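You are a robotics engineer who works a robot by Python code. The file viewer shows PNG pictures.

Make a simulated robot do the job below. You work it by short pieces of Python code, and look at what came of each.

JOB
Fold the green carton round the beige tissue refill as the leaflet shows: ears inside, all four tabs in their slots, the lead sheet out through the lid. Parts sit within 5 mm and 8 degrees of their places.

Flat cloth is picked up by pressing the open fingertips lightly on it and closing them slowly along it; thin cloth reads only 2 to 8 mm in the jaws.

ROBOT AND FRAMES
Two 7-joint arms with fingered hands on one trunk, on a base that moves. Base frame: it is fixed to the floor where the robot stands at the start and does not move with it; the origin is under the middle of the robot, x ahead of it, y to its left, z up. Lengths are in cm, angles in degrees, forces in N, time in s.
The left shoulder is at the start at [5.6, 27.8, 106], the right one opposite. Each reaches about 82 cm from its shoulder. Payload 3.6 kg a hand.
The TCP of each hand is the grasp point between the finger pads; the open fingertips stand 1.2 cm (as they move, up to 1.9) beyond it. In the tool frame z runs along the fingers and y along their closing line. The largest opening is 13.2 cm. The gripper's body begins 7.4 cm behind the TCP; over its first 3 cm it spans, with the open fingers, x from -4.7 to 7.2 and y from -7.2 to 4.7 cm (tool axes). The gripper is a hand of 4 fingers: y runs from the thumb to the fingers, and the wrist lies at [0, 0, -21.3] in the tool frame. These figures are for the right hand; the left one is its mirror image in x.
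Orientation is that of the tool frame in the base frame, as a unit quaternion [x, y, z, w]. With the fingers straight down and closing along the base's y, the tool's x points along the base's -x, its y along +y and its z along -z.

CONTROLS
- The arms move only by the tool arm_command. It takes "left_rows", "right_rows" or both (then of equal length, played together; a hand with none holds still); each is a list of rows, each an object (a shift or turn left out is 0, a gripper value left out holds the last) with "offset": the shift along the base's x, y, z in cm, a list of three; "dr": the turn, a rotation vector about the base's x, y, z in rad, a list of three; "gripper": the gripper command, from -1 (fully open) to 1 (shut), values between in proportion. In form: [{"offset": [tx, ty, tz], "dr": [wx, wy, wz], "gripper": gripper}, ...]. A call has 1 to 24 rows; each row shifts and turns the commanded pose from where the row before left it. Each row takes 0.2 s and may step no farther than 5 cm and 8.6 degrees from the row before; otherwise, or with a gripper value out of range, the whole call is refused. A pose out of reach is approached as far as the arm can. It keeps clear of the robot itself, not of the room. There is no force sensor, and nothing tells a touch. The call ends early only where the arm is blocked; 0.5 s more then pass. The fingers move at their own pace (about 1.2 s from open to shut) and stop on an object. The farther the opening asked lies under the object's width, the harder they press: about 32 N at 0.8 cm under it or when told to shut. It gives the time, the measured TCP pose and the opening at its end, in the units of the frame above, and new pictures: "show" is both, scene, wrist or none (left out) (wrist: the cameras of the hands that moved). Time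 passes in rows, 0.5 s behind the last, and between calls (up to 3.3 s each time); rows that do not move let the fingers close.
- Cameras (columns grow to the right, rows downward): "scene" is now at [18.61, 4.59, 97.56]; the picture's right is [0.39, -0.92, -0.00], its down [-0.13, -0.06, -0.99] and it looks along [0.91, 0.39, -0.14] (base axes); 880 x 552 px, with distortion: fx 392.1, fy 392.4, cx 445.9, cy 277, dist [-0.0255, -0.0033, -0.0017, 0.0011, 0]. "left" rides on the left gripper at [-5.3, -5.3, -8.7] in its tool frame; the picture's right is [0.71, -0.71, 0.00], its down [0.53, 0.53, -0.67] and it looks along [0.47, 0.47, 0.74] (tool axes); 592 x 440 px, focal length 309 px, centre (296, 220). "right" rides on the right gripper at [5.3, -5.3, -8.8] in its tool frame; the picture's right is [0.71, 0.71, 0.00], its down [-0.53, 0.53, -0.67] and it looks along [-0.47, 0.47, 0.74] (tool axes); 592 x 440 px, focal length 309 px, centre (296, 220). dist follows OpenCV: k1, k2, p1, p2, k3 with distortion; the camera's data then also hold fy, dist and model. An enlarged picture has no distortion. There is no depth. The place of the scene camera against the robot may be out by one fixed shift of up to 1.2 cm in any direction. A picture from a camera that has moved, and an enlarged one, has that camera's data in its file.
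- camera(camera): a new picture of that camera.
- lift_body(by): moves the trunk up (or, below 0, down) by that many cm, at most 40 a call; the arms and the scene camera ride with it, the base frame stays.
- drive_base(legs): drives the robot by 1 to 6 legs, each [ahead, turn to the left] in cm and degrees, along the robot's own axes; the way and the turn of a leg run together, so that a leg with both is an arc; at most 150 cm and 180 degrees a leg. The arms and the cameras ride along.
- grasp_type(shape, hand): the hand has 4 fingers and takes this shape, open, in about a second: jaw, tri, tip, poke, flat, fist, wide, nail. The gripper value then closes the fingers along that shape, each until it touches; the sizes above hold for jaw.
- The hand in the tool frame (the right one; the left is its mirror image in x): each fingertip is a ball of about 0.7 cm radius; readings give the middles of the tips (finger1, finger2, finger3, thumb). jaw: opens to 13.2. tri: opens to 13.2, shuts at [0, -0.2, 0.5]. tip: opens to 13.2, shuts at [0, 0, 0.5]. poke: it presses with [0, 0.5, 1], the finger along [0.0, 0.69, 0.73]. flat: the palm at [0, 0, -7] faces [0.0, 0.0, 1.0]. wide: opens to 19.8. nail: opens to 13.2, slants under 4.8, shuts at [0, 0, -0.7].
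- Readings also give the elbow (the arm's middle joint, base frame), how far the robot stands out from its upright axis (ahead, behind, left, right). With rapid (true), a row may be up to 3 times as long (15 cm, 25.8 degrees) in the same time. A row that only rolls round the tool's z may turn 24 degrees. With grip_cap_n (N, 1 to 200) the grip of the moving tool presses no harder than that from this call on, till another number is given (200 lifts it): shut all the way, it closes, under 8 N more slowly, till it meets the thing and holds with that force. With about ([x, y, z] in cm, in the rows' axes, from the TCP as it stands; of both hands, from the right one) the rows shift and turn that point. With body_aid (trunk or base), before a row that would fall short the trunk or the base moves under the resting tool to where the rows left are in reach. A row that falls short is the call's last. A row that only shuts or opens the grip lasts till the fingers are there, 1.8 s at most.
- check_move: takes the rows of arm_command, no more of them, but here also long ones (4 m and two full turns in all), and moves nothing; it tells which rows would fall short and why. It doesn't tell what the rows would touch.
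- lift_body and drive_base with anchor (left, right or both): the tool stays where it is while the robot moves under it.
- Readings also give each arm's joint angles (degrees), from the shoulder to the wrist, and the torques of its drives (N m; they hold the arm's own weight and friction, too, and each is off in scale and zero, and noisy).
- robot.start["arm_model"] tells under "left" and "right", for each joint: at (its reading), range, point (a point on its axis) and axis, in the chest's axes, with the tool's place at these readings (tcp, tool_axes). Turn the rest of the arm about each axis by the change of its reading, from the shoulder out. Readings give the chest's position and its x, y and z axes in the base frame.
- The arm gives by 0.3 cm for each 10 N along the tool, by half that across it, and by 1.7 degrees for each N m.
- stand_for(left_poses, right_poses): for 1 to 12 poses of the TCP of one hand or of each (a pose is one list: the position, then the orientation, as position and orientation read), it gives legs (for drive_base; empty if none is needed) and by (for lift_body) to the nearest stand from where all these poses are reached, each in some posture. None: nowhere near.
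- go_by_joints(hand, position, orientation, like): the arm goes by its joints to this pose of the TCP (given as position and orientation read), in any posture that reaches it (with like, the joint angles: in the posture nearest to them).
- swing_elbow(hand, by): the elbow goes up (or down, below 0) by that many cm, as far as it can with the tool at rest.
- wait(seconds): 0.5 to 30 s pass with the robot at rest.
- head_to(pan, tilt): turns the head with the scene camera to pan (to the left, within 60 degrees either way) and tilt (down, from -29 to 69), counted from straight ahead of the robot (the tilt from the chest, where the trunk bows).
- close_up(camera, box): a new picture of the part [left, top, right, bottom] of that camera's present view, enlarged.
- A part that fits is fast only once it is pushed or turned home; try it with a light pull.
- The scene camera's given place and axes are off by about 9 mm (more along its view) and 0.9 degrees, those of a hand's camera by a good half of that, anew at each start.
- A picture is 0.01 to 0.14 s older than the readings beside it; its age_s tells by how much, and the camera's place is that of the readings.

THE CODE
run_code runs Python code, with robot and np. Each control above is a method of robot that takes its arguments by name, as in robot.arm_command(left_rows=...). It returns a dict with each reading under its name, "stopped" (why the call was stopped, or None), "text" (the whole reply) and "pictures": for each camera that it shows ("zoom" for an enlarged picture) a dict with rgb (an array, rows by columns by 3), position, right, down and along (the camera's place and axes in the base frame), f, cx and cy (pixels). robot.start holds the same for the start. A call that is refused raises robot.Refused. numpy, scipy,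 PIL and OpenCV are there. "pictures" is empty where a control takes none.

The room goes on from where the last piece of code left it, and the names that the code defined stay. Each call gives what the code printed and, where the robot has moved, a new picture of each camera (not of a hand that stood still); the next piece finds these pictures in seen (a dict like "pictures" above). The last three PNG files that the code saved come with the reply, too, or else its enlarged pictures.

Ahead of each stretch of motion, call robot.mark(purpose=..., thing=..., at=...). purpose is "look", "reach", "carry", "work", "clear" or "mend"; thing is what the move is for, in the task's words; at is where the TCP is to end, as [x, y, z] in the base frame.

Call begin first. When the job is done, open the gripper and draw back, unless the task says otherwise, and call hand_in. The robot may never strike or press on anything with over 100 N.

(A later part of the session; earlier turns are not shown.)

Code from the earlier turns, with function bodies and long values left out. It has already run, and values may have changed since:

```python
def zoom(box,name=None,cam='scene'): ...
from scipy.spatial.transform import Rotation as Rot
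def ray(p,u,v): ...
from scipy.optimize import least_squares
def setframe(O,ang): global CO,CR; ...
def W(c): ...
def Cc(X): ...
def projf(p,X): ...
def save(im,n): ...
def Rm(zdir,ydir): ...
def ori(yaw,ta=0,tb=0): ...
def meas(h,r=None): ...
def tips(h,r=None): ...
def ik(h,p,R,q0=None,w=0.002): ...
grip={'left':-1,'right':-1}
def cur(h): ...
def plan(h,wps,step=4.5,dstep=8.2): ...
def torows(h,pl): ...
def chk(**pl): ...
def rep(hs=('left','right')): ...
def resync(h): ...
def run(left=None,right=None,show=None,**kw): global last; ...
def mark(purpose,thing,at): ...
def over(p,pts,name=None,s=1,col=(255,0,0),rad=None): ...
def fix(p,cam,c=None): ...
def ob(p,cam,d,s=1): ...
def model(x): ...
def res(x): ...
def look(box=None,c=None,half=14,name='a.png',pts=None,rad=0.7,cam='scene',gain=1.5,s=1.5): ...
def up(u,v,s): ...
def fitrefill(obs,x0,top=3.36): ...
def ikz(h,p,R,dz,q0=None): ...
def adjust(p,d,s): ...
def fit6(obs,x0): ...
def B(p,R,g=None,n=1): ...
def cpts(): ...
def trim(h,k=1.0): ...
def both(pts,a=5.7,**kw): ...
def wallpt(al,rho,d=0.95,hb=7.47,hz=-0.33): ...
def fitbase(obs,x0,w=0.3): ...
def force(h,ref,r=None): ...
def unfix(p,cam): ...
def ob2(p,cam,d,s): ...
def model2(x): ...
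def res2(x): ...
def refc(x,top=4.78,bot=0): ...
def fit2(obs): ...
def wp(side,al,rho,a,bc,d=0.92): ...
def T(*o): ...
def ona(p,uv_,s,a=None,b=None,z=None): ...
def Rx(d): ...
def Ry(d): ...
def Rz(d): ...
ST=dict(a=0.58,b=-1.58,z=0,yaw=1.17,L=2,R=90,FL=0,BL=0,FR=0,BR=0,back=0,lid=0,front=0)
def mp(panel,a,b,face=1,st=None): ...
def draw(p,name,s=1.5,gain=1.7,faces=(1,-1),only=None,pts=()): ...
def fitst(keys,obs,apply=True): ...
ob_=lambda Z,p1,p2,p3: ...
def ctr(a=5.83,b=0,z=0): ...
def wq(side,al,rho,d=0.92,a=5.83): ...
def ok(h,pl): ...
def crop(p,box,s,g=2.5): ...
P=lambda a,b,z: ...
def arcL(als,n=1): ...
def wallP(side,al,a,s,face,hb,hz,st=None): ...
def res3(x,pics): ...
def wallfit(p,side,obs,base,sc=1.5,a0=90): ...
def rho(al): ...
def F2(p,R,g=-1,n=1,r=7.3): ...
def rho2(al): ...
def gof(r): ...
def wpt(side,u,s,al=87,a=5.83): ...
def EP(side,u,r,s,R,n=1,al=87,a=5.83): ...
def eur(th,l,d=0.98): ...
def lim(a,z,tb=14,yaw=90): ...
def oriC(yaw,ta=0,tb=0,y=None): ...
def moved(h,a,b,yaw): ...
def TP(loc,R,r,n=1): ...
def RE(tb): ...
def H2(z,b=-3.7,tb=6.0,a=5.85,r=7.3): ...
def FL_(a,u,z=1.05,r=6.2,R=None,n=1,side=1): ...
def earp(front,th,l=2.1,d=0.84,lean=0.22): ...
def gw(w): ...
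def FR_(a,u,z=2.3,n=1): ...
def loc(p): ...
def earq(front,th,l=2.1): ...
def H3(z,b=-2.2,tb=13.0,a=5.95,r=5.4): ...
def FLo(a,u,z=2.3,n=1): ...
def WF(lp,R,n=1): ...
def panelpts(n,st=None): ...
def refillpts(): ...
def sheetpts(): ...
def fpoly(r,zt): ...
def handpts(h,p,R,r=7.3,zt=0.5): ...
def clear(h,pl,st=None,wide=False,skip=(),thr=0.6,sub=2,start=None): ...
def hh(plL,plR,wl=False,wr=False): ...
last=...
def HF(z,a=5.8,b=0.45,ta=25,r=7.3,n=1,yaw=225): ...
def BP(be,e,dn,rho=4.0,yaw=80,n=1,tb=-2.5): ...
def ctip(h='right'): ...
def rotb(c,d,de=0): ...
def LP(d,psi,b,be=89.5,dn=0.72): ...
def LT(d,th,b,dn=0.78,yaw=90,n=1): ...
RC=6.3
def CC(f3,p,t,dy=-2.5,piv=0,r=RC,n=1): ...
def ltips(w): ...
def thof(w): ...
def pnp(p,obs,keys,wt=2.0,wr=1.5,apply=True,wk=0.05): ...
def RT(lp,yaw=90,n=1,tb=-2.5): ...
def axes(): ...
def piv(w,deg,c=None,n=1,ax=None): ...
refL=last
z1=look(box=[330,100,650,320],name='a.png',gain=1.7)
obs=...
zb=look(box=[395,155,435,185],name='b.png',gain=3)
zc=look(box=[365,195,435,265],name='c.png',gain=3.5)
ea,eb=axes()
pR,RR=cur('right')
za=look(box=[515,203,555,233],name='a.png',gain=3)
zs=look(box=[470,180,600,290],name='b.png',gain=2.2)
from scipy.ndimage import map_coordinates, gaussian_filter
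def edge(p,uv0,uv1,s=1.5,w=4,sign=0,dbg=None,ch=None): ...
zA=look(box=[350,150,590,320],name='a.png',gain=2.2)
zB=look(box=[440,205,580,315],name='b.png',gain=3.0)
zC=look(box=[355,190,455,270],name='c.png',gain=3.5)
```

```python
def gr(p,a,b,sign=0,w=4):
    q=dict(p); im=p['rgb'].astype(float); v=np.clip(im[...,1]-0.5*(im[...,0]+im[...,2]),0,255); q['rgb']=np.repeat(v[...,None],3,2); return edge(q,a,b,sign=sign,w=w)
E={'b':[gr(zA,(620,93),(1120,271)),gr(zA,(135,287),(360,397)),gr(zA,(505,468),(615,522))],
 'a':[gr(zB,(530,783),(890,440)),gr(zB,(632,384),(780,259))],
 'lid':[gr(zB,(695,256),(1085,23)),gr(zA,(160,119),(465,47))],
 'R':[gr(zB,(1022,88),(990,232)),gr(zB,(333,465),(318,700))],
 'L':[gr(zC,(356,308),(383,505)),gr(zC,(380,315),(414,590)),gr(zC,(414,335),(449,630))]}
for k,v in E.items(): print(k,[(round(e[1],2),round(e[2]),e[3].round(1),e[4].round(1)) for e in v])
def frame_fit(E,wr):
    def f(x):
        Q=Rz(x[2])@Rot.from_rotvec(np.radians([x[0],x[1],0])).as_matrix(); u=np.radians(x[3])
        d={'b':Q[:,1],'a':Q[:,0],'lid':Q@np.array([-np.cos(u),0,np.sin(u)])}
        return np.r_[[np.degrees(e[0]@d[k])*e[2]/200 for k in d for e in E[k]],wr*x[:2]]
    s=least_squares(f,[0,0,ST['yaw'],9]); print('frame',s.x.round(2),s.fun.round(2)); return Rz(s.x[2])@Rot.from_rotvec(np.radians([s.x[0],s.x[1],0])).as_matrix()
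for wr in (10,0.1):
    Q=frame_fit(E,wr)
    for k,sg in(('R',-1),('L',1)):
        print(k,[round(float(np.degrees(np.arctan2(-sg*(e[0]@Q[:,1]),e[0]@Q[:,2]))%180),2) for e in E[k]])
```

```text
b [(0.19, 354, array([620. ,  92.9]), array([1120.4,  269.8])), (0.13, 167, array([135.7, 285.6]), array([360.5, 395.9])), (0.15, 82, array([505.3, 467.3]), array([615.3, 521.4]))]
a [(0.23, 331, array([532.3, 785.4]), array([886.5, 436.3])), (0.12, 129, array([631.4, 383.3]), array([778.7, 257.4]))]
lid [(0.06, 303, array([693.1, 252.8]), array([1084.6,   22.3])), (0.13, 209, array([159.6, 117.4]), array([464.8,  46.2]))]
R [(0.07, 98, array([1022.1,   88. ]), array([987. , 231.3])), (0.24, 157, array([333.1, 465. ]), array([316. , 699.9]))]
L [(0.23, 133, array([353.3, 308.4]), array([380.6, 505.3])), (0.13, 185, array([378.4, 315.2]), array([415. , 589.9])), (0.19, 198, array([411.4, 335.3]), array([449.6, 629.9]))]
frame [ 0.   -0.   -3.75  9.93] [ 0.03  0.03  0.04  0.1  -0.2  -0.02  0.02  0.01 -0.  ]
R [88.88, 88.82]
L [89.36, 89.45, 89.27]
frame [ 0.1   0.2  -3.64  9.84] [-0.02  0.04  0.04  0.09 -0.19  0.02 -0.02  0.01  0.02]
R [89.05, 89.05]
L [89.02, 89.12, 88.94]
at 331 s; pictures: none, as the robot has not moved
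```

```python
ST['yaw']=-3.7
def inl(w,deg,n=1):
    "turn left-hand pose about the line through its two inner tips (+ moves the outer tips down and in)"
    p,R=w[:2]; f3=p+R@np.array([RC,0,0.5]); f2=p+R@np.array([0,RC,0.5]); return piv(w,deg,f3,n,(f3-f2)/np.linalg.norm(f3-f2))
def walls(show=False):
    global zB,zC
    zB=fix(zoom([440,205,580,315],None,'scene'),'scene'); zC=fix(zoom([355,190,455,270],None,'scene'),'scene')
    out={}
    for k,sg,z in(('R',-1,zB),('L',1,zC)):
        es=[gr(z,tuple(e[3]),tuple(e[4]),w=6) for e in E[k]]; Q=Rz(ST['yaw'])@Rot.from_rotvec(np.radians([0.05,0.1,0])).as_matrix()
        out[k]=[(round(float(np.degrees(np.arctan2(-sg*(e[0]@Q[:,1]),e[0]@Q[:,2]))%180),2),round(e[1],2),e[3].round(0)[0],e[4].round(0)[0]) for e in es]
    es=[gr(zB,tuple(E['lid'][0][3]),tuple(E['lid'][0][4]),w=14)]
    print(out)
w0=cur('left'); w1=piv(w0,-2.3,n=3); w2=inl(w1,1.2,n=3)
for w in(w0,w1,w2): print(ltips((w[0],w[1],grip['left'])).tolist())
mark('work','end wall tabs into the lid slots',w2[0])
run(left=plan('left',[w1,w2]))
print(force('left',refL)); print([loc(t).round(2) for t in tips('left')])
walls()
za=look(box=[515,203,555,233],name='a.png',gain=3)
zA=look(box=[350,150,590,320],name='b.png',gain=2.2)
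```

```text
[[4.23, 8.53, 3.1], [3.37, 0.6, 7.08], [11.81, -1.36, 5.0], [12.67, 6.57, 1.02]]
[[4.16, 8.53, 3.41], [3.46, 0.6, 7.42], [11.81, -1.36, 5.0], [12.51, 6.57, 0.99]]
[[4.1, 8.45, 3.25], [3.46, 0.6, 7.42], [11.81, -1.36, 5.0], [12.44, 6.5, 0.84]]
left tcp [8.6  1.37 4.38] err [ 0.07  0.08 -0.17] rot [-0.27  0.23 -0.03] w 11.16 
   q [59.8, 36.5, -55.5, 50.9, -81.0, 96.7, 48.1] elbow [-11.6   15.56  27.89] tq [15.41, 5.01, 3.65, 1.29, 0.27, 0.18, 0.08]
[0.2  0.51 0.23]
[array([4.22, 8.58, 3.07]), array([3.64, 0.76, 7.14]), array([11.84, -1.26,  4.91]), array([12.37,  6.51,  0.75])]
{'R': [(90.43, 0.12, np.float64(1017.0), np.float64(986.0)), (90.48, 0.21, np.float64(326.0), np.float64(316.0))], 'L': [(88.84, 0.24, np.float64(354.0), np.float64(382.0)), (89.21, 0.15, np.float64(379.0), np.float64(416.0)), (89.11, 0.21, np.float64(413.0), np.float64(451.0))]}
at 333 s; pictures: scene, a.png, b.png
```

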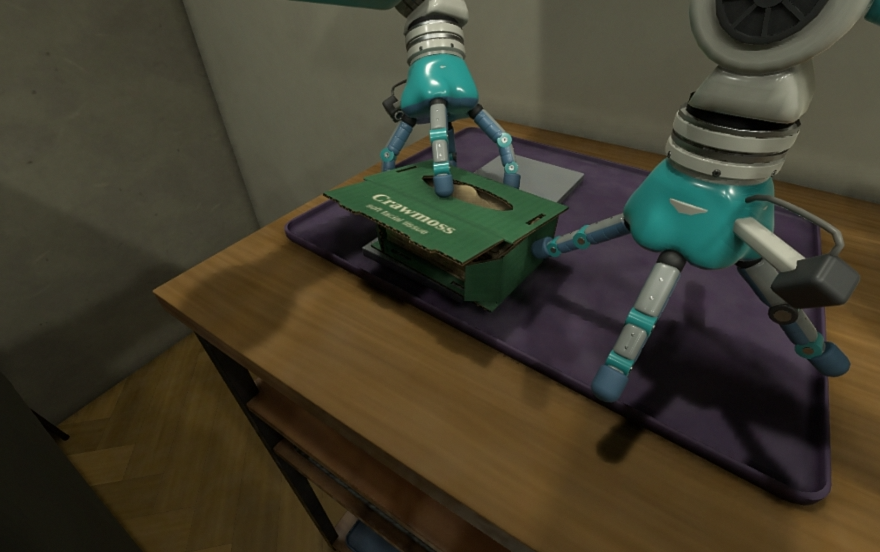

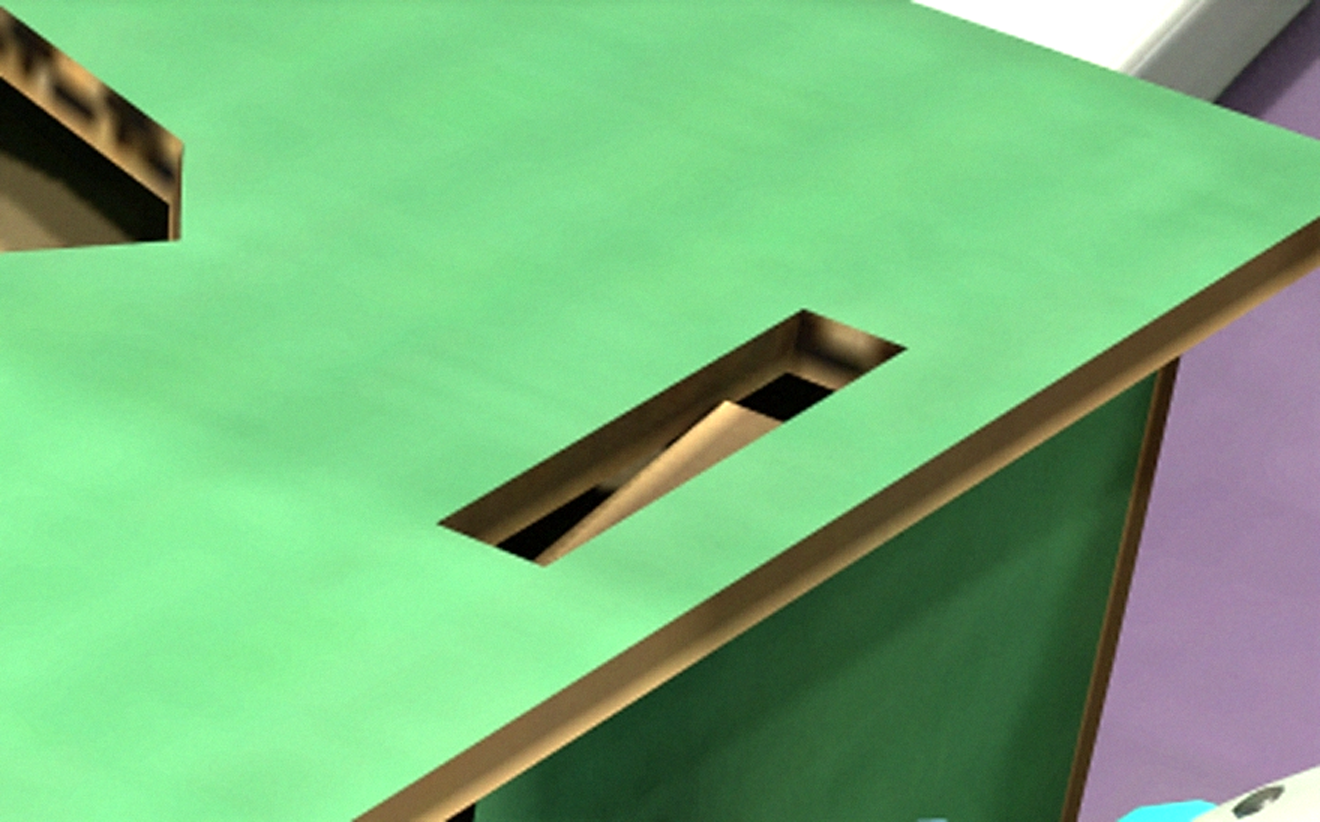

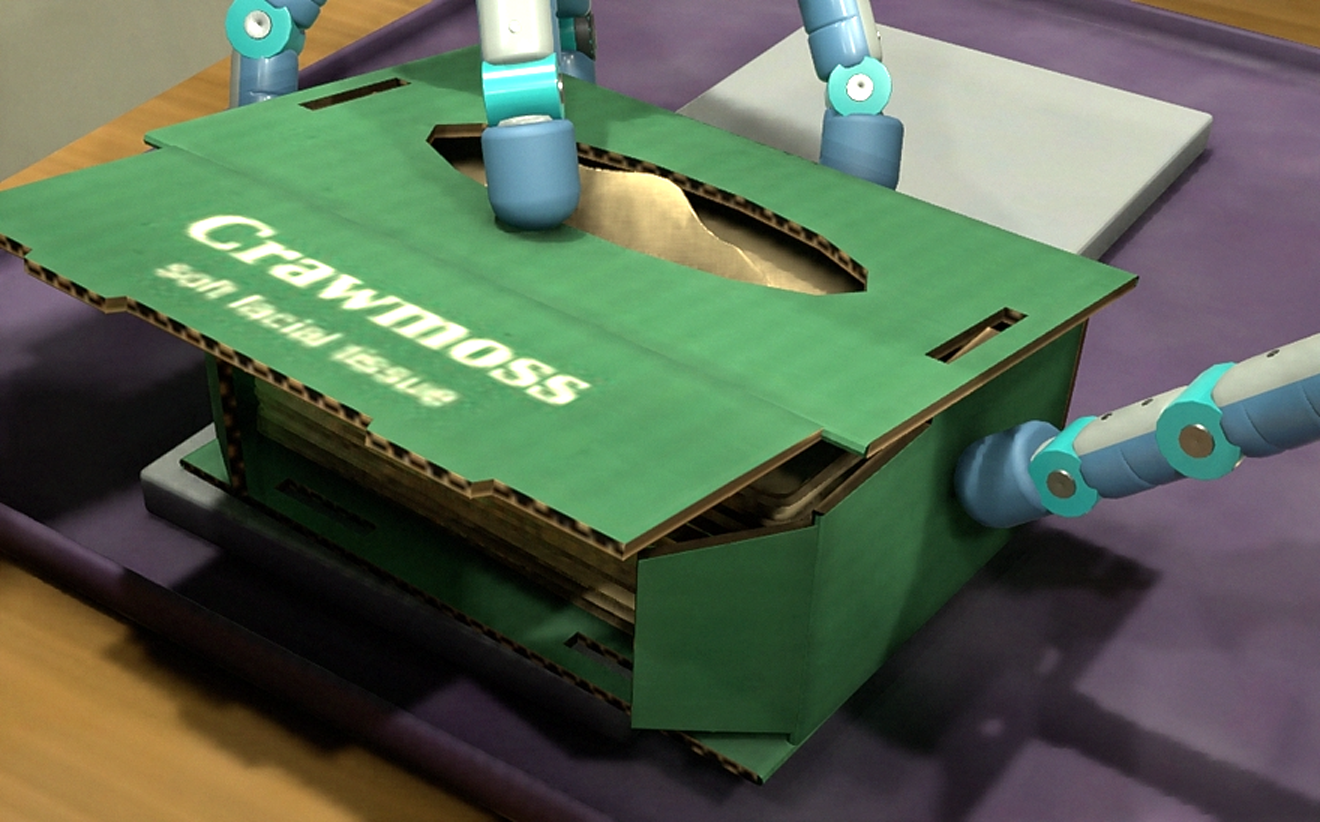

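```python
ST.update(L=89.2,R=90.3,lid=81.5)
obs=[(zA,('lid',26.96,-8.32,-1),(866,448),1.5),(zA,('lid',26.96,8.32,-1),(145,136),1.5),(zA,('front',32.35,-7.6,-1),(624,545),1.5),
(zA,('base',0,-7.6,1),(763,777),1.5),(zA,('base',0,7.6,1),(181,460),1.5),(zA,('lid',20.3,-7.39,-1),(1006,309),1.5),(zA,('lid',23.35,-7.39,-1),(927,355),1.5),(zA,('lid',23.35,7.39,-1),(313,110),1.5),(zA,('lid',20.3,7.39,-1),(411,83),1.5)]
fitst(['a','b','yaw','back','lid','front'],obs)
def FW(th,ps,dn=0.8,b=-3.8,yaw=80,n=1,d=None,da=0):
    t,s=np.radians([th,ps]); d=4.8-0.7*np.radians(ps+6) if d is None else d
    return RT((11+da-10.36*np.cos(t)-d*np.cos(s)-dn*np.sin(s),b,5.41+10.36*np.sin(t)-d*np.sin(s)+dn*np.cos(s)-0.2),yaw,n)
w1=piv(cur('left'),2.7,n=3); plL=plan('left',[w1]); print(ltips((w1[0],w1[1],grip['left'])).tolist())
plR=plan('right',[(None,None,None,3),RT((5.0,-10.2,5.0),n=2),RT((2.0,-10.2,7.8),87,2),RT((-2.0,-7.5,8.7),83,2),FW(6,-6,1.5,n=2),FW(6,-6,1.0,n=1)])
clear('right',plR,dict(ST,lid=84),wide=True,thr=0.6); print(ok('right',plR))
def fold_path():
    return [FW(3,6,0.65,n=2),FW(0,16,0.6,n=2),FW(0,30,0.55,n=2),FW(1.5,42,0.5,n=2),FW(3,54,0.45,n=2),FW(4,66,0.45,n=2),FW(4,76,0.45,n=2)]
allR=plan('right',[(p_,R_,g_,1) for p_,R_,g_ in plR]+fold_path())
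print(len(allR),ok('right',allR[3::2]+[allR[-1]]),min(hh(plL,allR,wr=True)))
```

```text
res [-0.1 -2.1  2.4 -0.7  0.9  0.2 -2.  -0.7  1.4  0.2  0.7  0.7 -0.6  2.
 -1.5  1.5 -1.5  1.1]
{'a': -0.01, 'b': -1.98, 'yaw': -3.81, 'back': 88.84, 'lid': 82.57, 'front': -0.72}
[[4.35, 8.52, 2.89], [3.53, 0.66, 7.02], [11.99, -1.28, 5.0], [12.81, 6.57, 0.87]]
right 12 rows; near: {('f2tip', 'R'): (0.26, 0), ('f2tip', 'front'): (-0.69, 11), ('f2', 'front'): (-0.45, 11)}
OK
26 OK 6.6
at 333 s; pictures: scene
```

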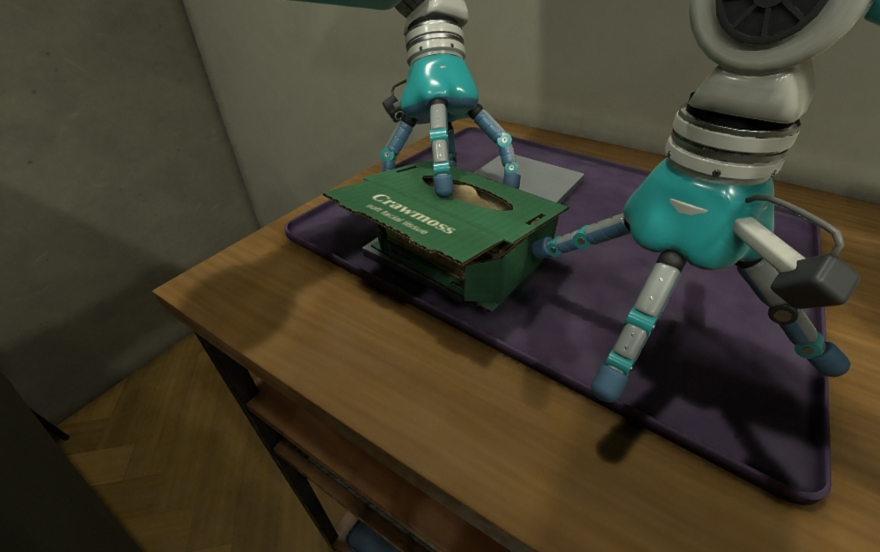

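```python
ST.update(a=0.1,back=89.6,lid=82)
plR=plan('right',[(None,None,None,3),RT((5.0,-10.2,5.0),n=2),RT((2.0,-10.2,7.8),87,2),RT((-2.0,-7.5,8.7),83,2),FW(6,-6,1.6,n=2),FW(6,-6,1.15,n=1)])
mark('reach','front wall of the green carton',plR[-1][0])
run(left=plL,right=plR)
refR=last
print(force('left',refL)); print([loc(t).round(2) for t in tips('left')]); print(loc(tips('right')[1]),loc(ctip()))
zA=look(box=[330,130,610,330],name='b.png',gain=2.0)
zb=look(box=[395,155,435,185],name='a.png',gain=3)
zl=look(box=[80,10,430,270],cam='left',name='c.png',gain=3.0)
```

```text
left tcp [8.62 1.32 4.15] err [ 0.06  0.03 -0.22] rot [-0.58  0.05  0.31] w 11.17 
   q [58.1, 38.3, -54.8, 55.0, -81.5, 93.8, 48.8] elbow [-12.24  16.15  27.3 ] tq [14.62, 6.05, 4.47, 1.77, 0.2, 0.08, 0.11]
right tcp [ -6.76 -15.84   6.65] err [-0.21 -0.09  0.17] rot [ 0.06 -0.1   0.21] w 19.6 
   q [82.2, 3.7, -82.5, 85.1, 79.7, -84.0, 26.6] elbow [ -3.19 -43.05  32.86] tq [12.32, 2.66, 5.48, 0.56, 0.08, -0.12, 0.01]
[-0.46  0.2  -0.18]
[array([4.34, 8.55, 2.61]), array([3.57, 0.68, 6.79]), array([11.94, -1.21,  4.89]), array([12.61,  6.55,  0.72])]
[-4.17 -3.93  8.04] [-3.96 -4.08  7.64]
at 337 s; pictures: scene, right, b.png, a.png, c.png
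```

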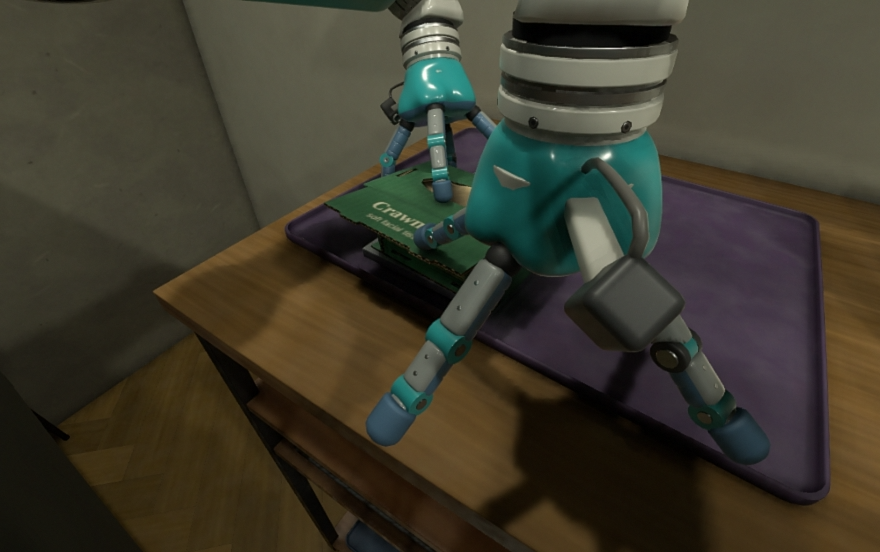

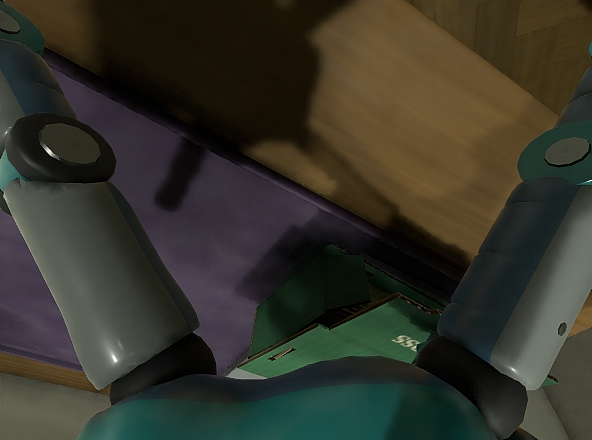

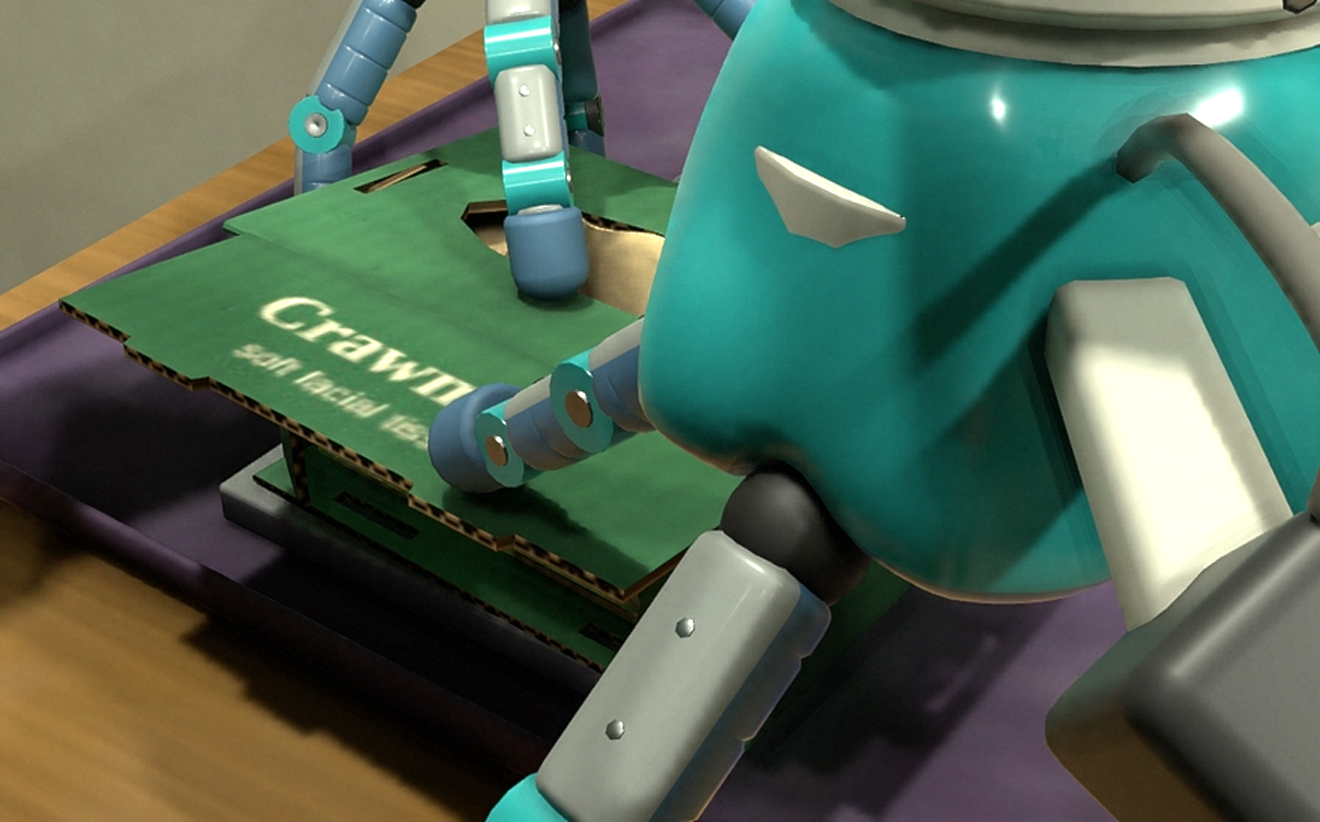

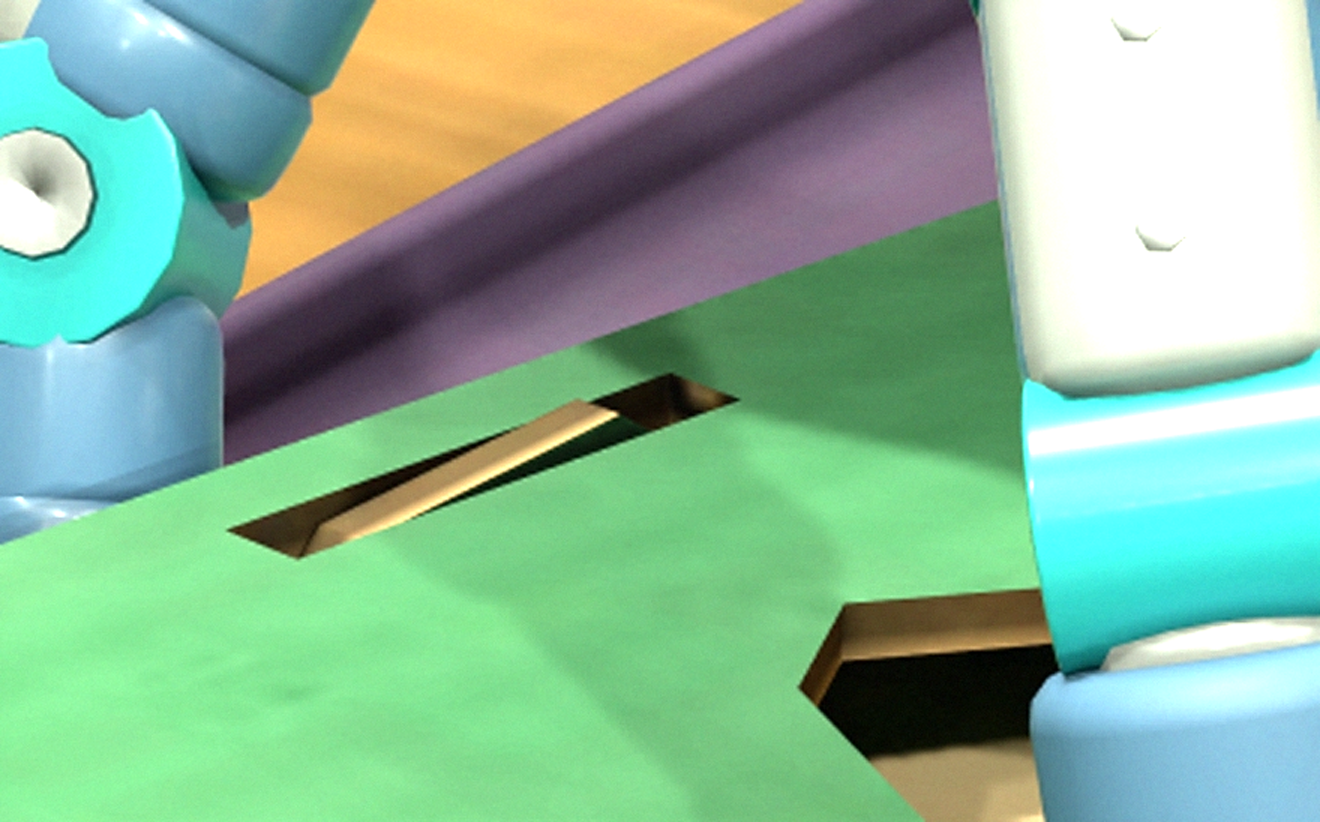

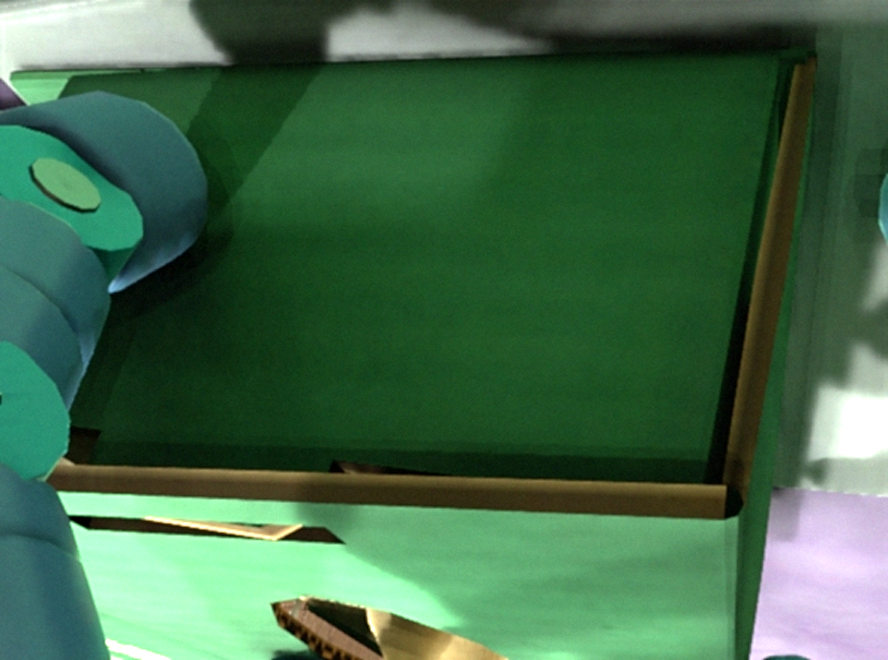

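```python
plR=plan('right',[FW(3,6,0.65,n=3,da=0.15),FW(0,16,0.6,n=2,da=0.15),FW(0,30,0.55,n=2,da=0.15),FW(1.5,42,0.5,n=2,da=0.15),FW(3,54,0.45,n=3,da=0.15)])
mark('work','front wall of the green carton',plR[-1][0])
run(right=plR)
print(force('left',refL),force('right',refR)); print([loc(t).round(2) for t in tips('left')]); print(loc(tips('right')[1]),loc(ctip()))
zA=look(box=[330,130,610,330],name='a.png',gain=2.2)
zr=look(box=[200,200,592,440],cam='right',name='b.png',gain=3.0)
zl=look(box=[80,10,430,270],cam='left',name='c.png',gain=3.0)
```

```text
right tcp [ -5.11 -15.65   1.66] err [-0.55  0.24  0.39] rot [ 1.61 -0.47  1.67] w 19.68 
   q [78.4, 2.5, -87.0, 79.2, 76.3, -77.5, 21.1] elbow [ -3.76 -43.28  30.48] tq [11.32, 5.85, 2.78, -4.17, -1.12, -0.75, 0.75]
[ 3.12  1.06 -1.21] [-7.2   2.06  9.4 ]
[array([4.41, 8.65, 2.7 ]), array([3.65, 0.76, 6.85]), array([12.21, -1.29,  4.98]), array([12.7 ,  6.68,  0.84])]
[-2.83 -3.51  3.42] [-1.95 -4.08  2.43]
at 340 s; pictures: scene, right, a.png, b.png, c.png
```

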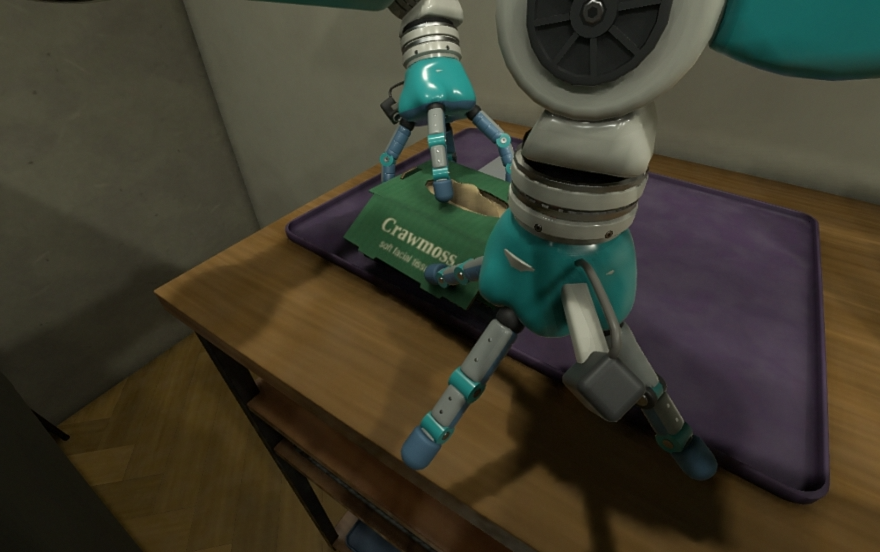

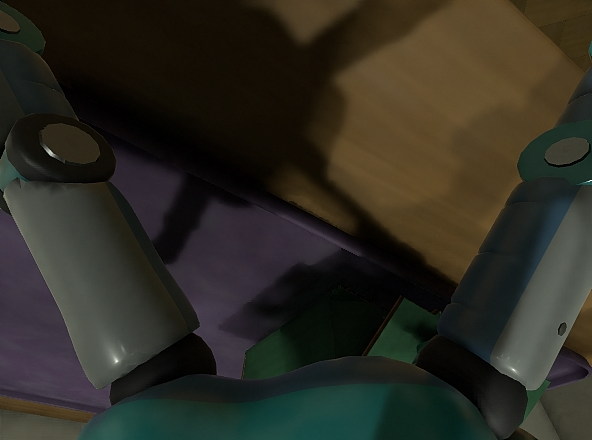

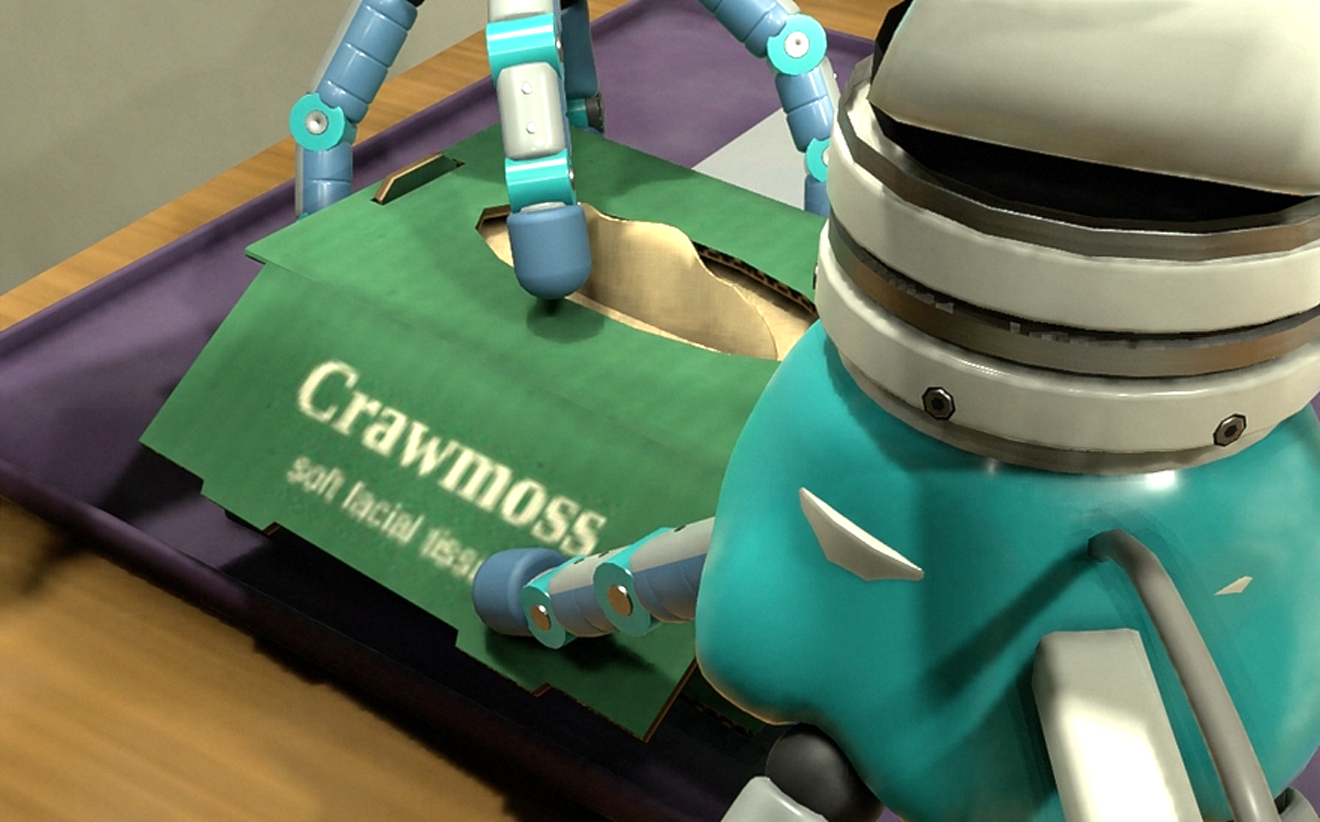

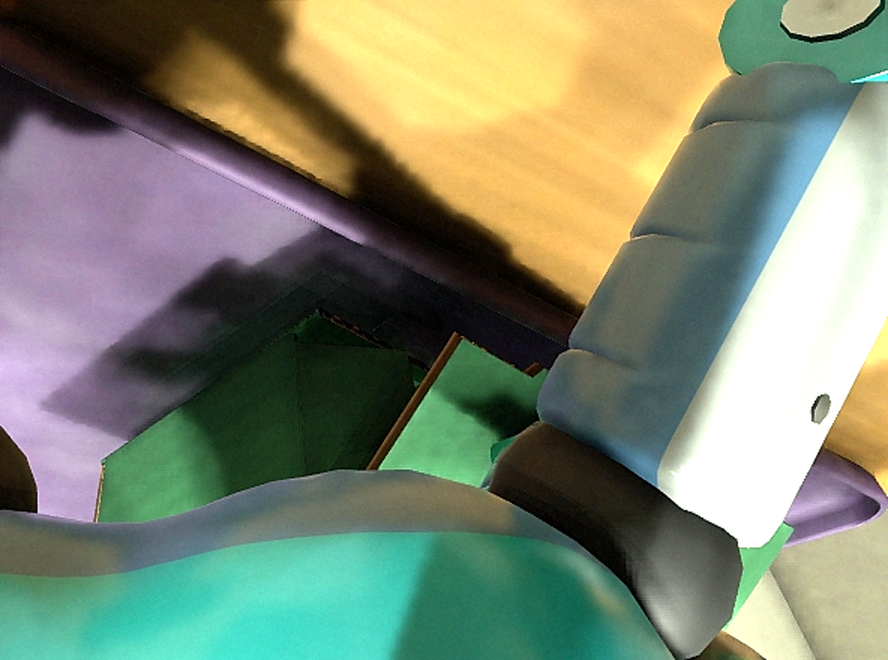

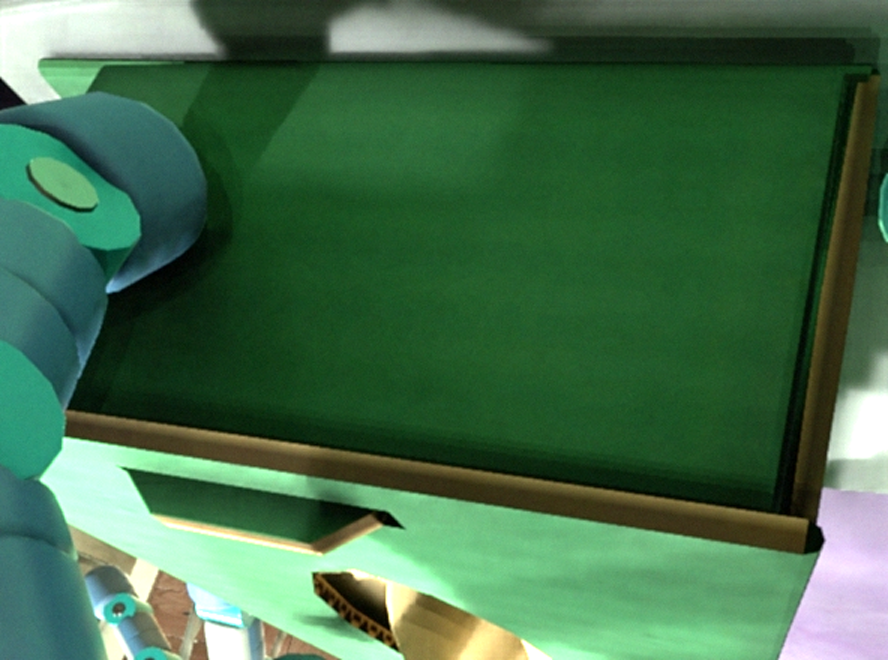

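```python
obs=[(zA,('lid',26.96,8.32,-1),(246,248),1.5),(zA,('front',32.35,-7.6,-1),(644,737),1.5),(zA,('front',32.35,7.6,-1),(139,440),1.5),(zA,('front',32.65,5.05,-1),(202,492),1.5),(zA,('front',32.65,-2.9,-1),(456,643),1.5),
(zA,('lid',23.35,7.39,-1),(382,205),1.5),(zA,('lid',20.3,7.39,-1),(465,163),1.5),(zA,('lid',16.46,8.32,-1),(517,114),1.5)][:-1]
ST.update(lid=90,front=42,back=90)
fitst(['a','b','yaw','lid','front'],obs,apply=True)
draw(zA,'a.png',gain=2.2,faces=(-1,))
zr=look(box=[300,310,440,415],cam='right',name='b.png',gain=4.0); draw(zr,'b.png',gain=5,only=('FR','front','R','base'))
zl=look(box=[100,170,290,270],cam='left',name='c.png',gain=3.0)
print(loc(tips('right')[1]),loc(ctip()))
```

```text
res [ 2.  -1.6 -0.4 -0.8  0.4  0.4  0.4  0.4 -0.4 -0.3 -0.6  1.  -1.4  2.9]
{'a': 0.72, 'b': -1.78, 'yaw': -4.88, 'lid': 89.75, 'front': 34.39}
[-3.36 -3.81  3.42] [-2.47 -4.37  2.43]
at 340 s; pictures: a.png, b.png, c.png
```

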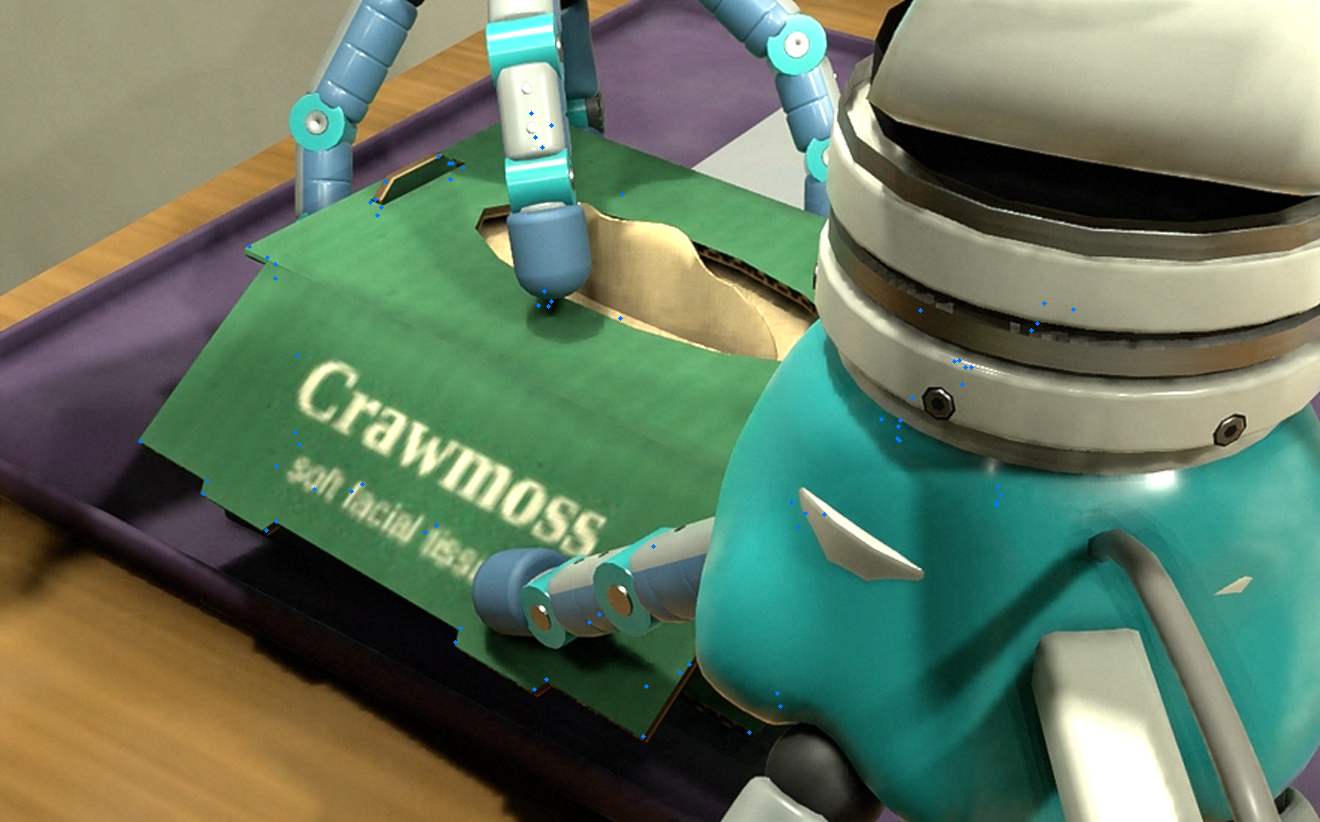

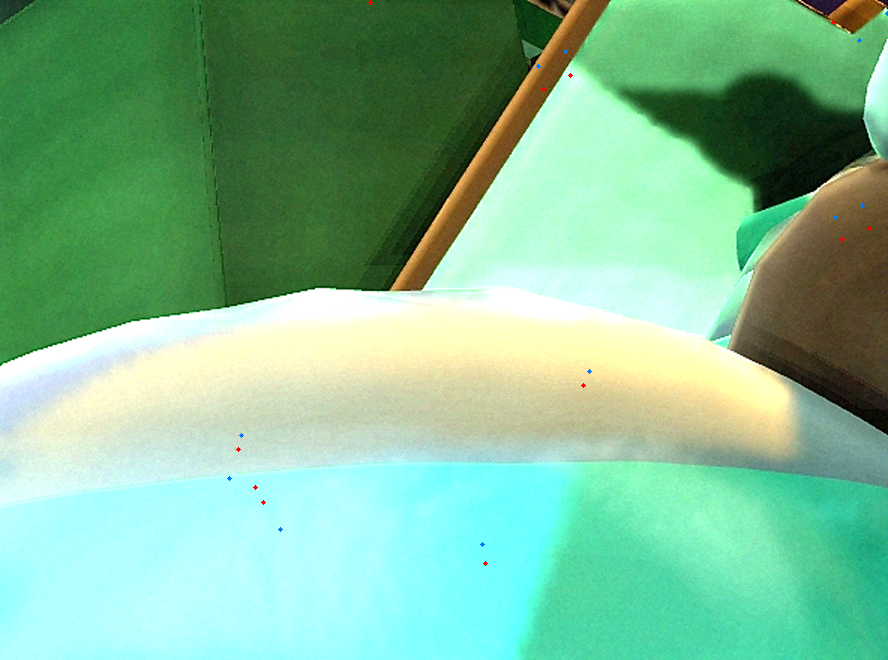

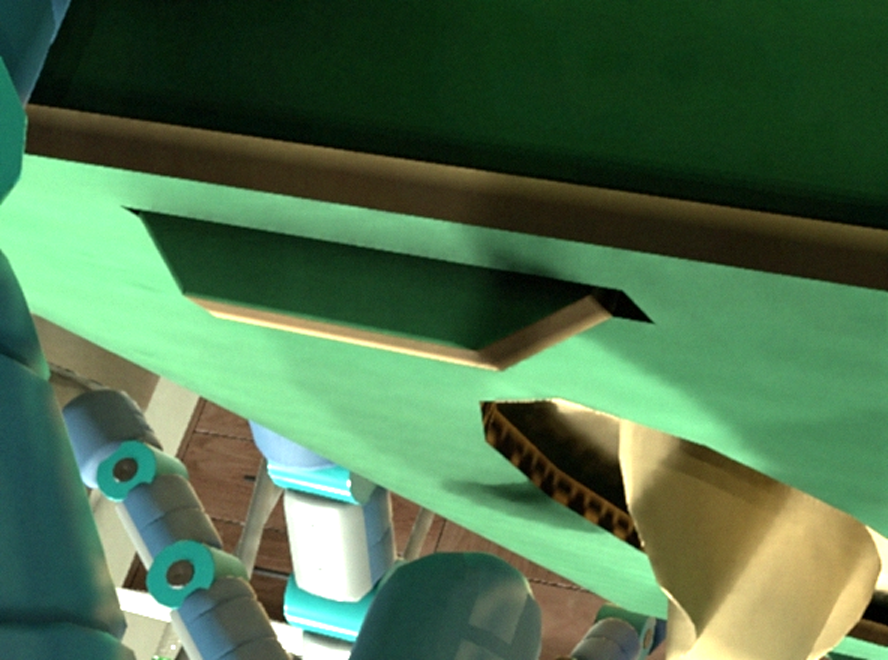

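```python
pR,RR=cur('right'); ea,eb=axes()
plR=plan('right',[(pR+[0,0,0.8]+0.1*eb,None,None,5)])
mark('work','front wall of the green carton',plR[-1][0])
run(right=plR)
print(force('left',refL),force('right',refR)); print([loc(t).round(2) for t in tips('left')]); print(loc(tips('right')[1]),loc(ctip()))
zA=look(box=[330,130,610,330],name='a.png',gain=2.2)
zr=look(box=[200,200,592,440],cam='right',name='b.png',gain=3.0)
zl=look(box=[80,10,430,270],cam='left',name='c.png',gain=3.0)
```

```text
right tcp [ -4.82 -15.61   2.35] err [-0.27  0.17  0.28] rot [ 0.43 -0.27  1.05] w 19.67 
   q [79.1, 2.1, -86.4, 78.3, 77.3, -79.0, 21.1] elbow [ -3.75 -42.77  30.68] tq [12.72, 4.25, 4.31, -2.33, -0.62, -0.61, 0.52]
[ 4.64  0.02 -1.42] [-4.29  1.81  3.19]
[array([3.69, 8.4 , 2.71]), array([3.13, 0.5 , 6.87]), array([11.66, -1.19,  4.95]), array([12.02,  6.63,  0.84])]
[-2.96 -3.74  3.89] [-2.47 -4.27  3.23]
at 341 s; pictures: scene, right, a.png, b.png, c.png
```

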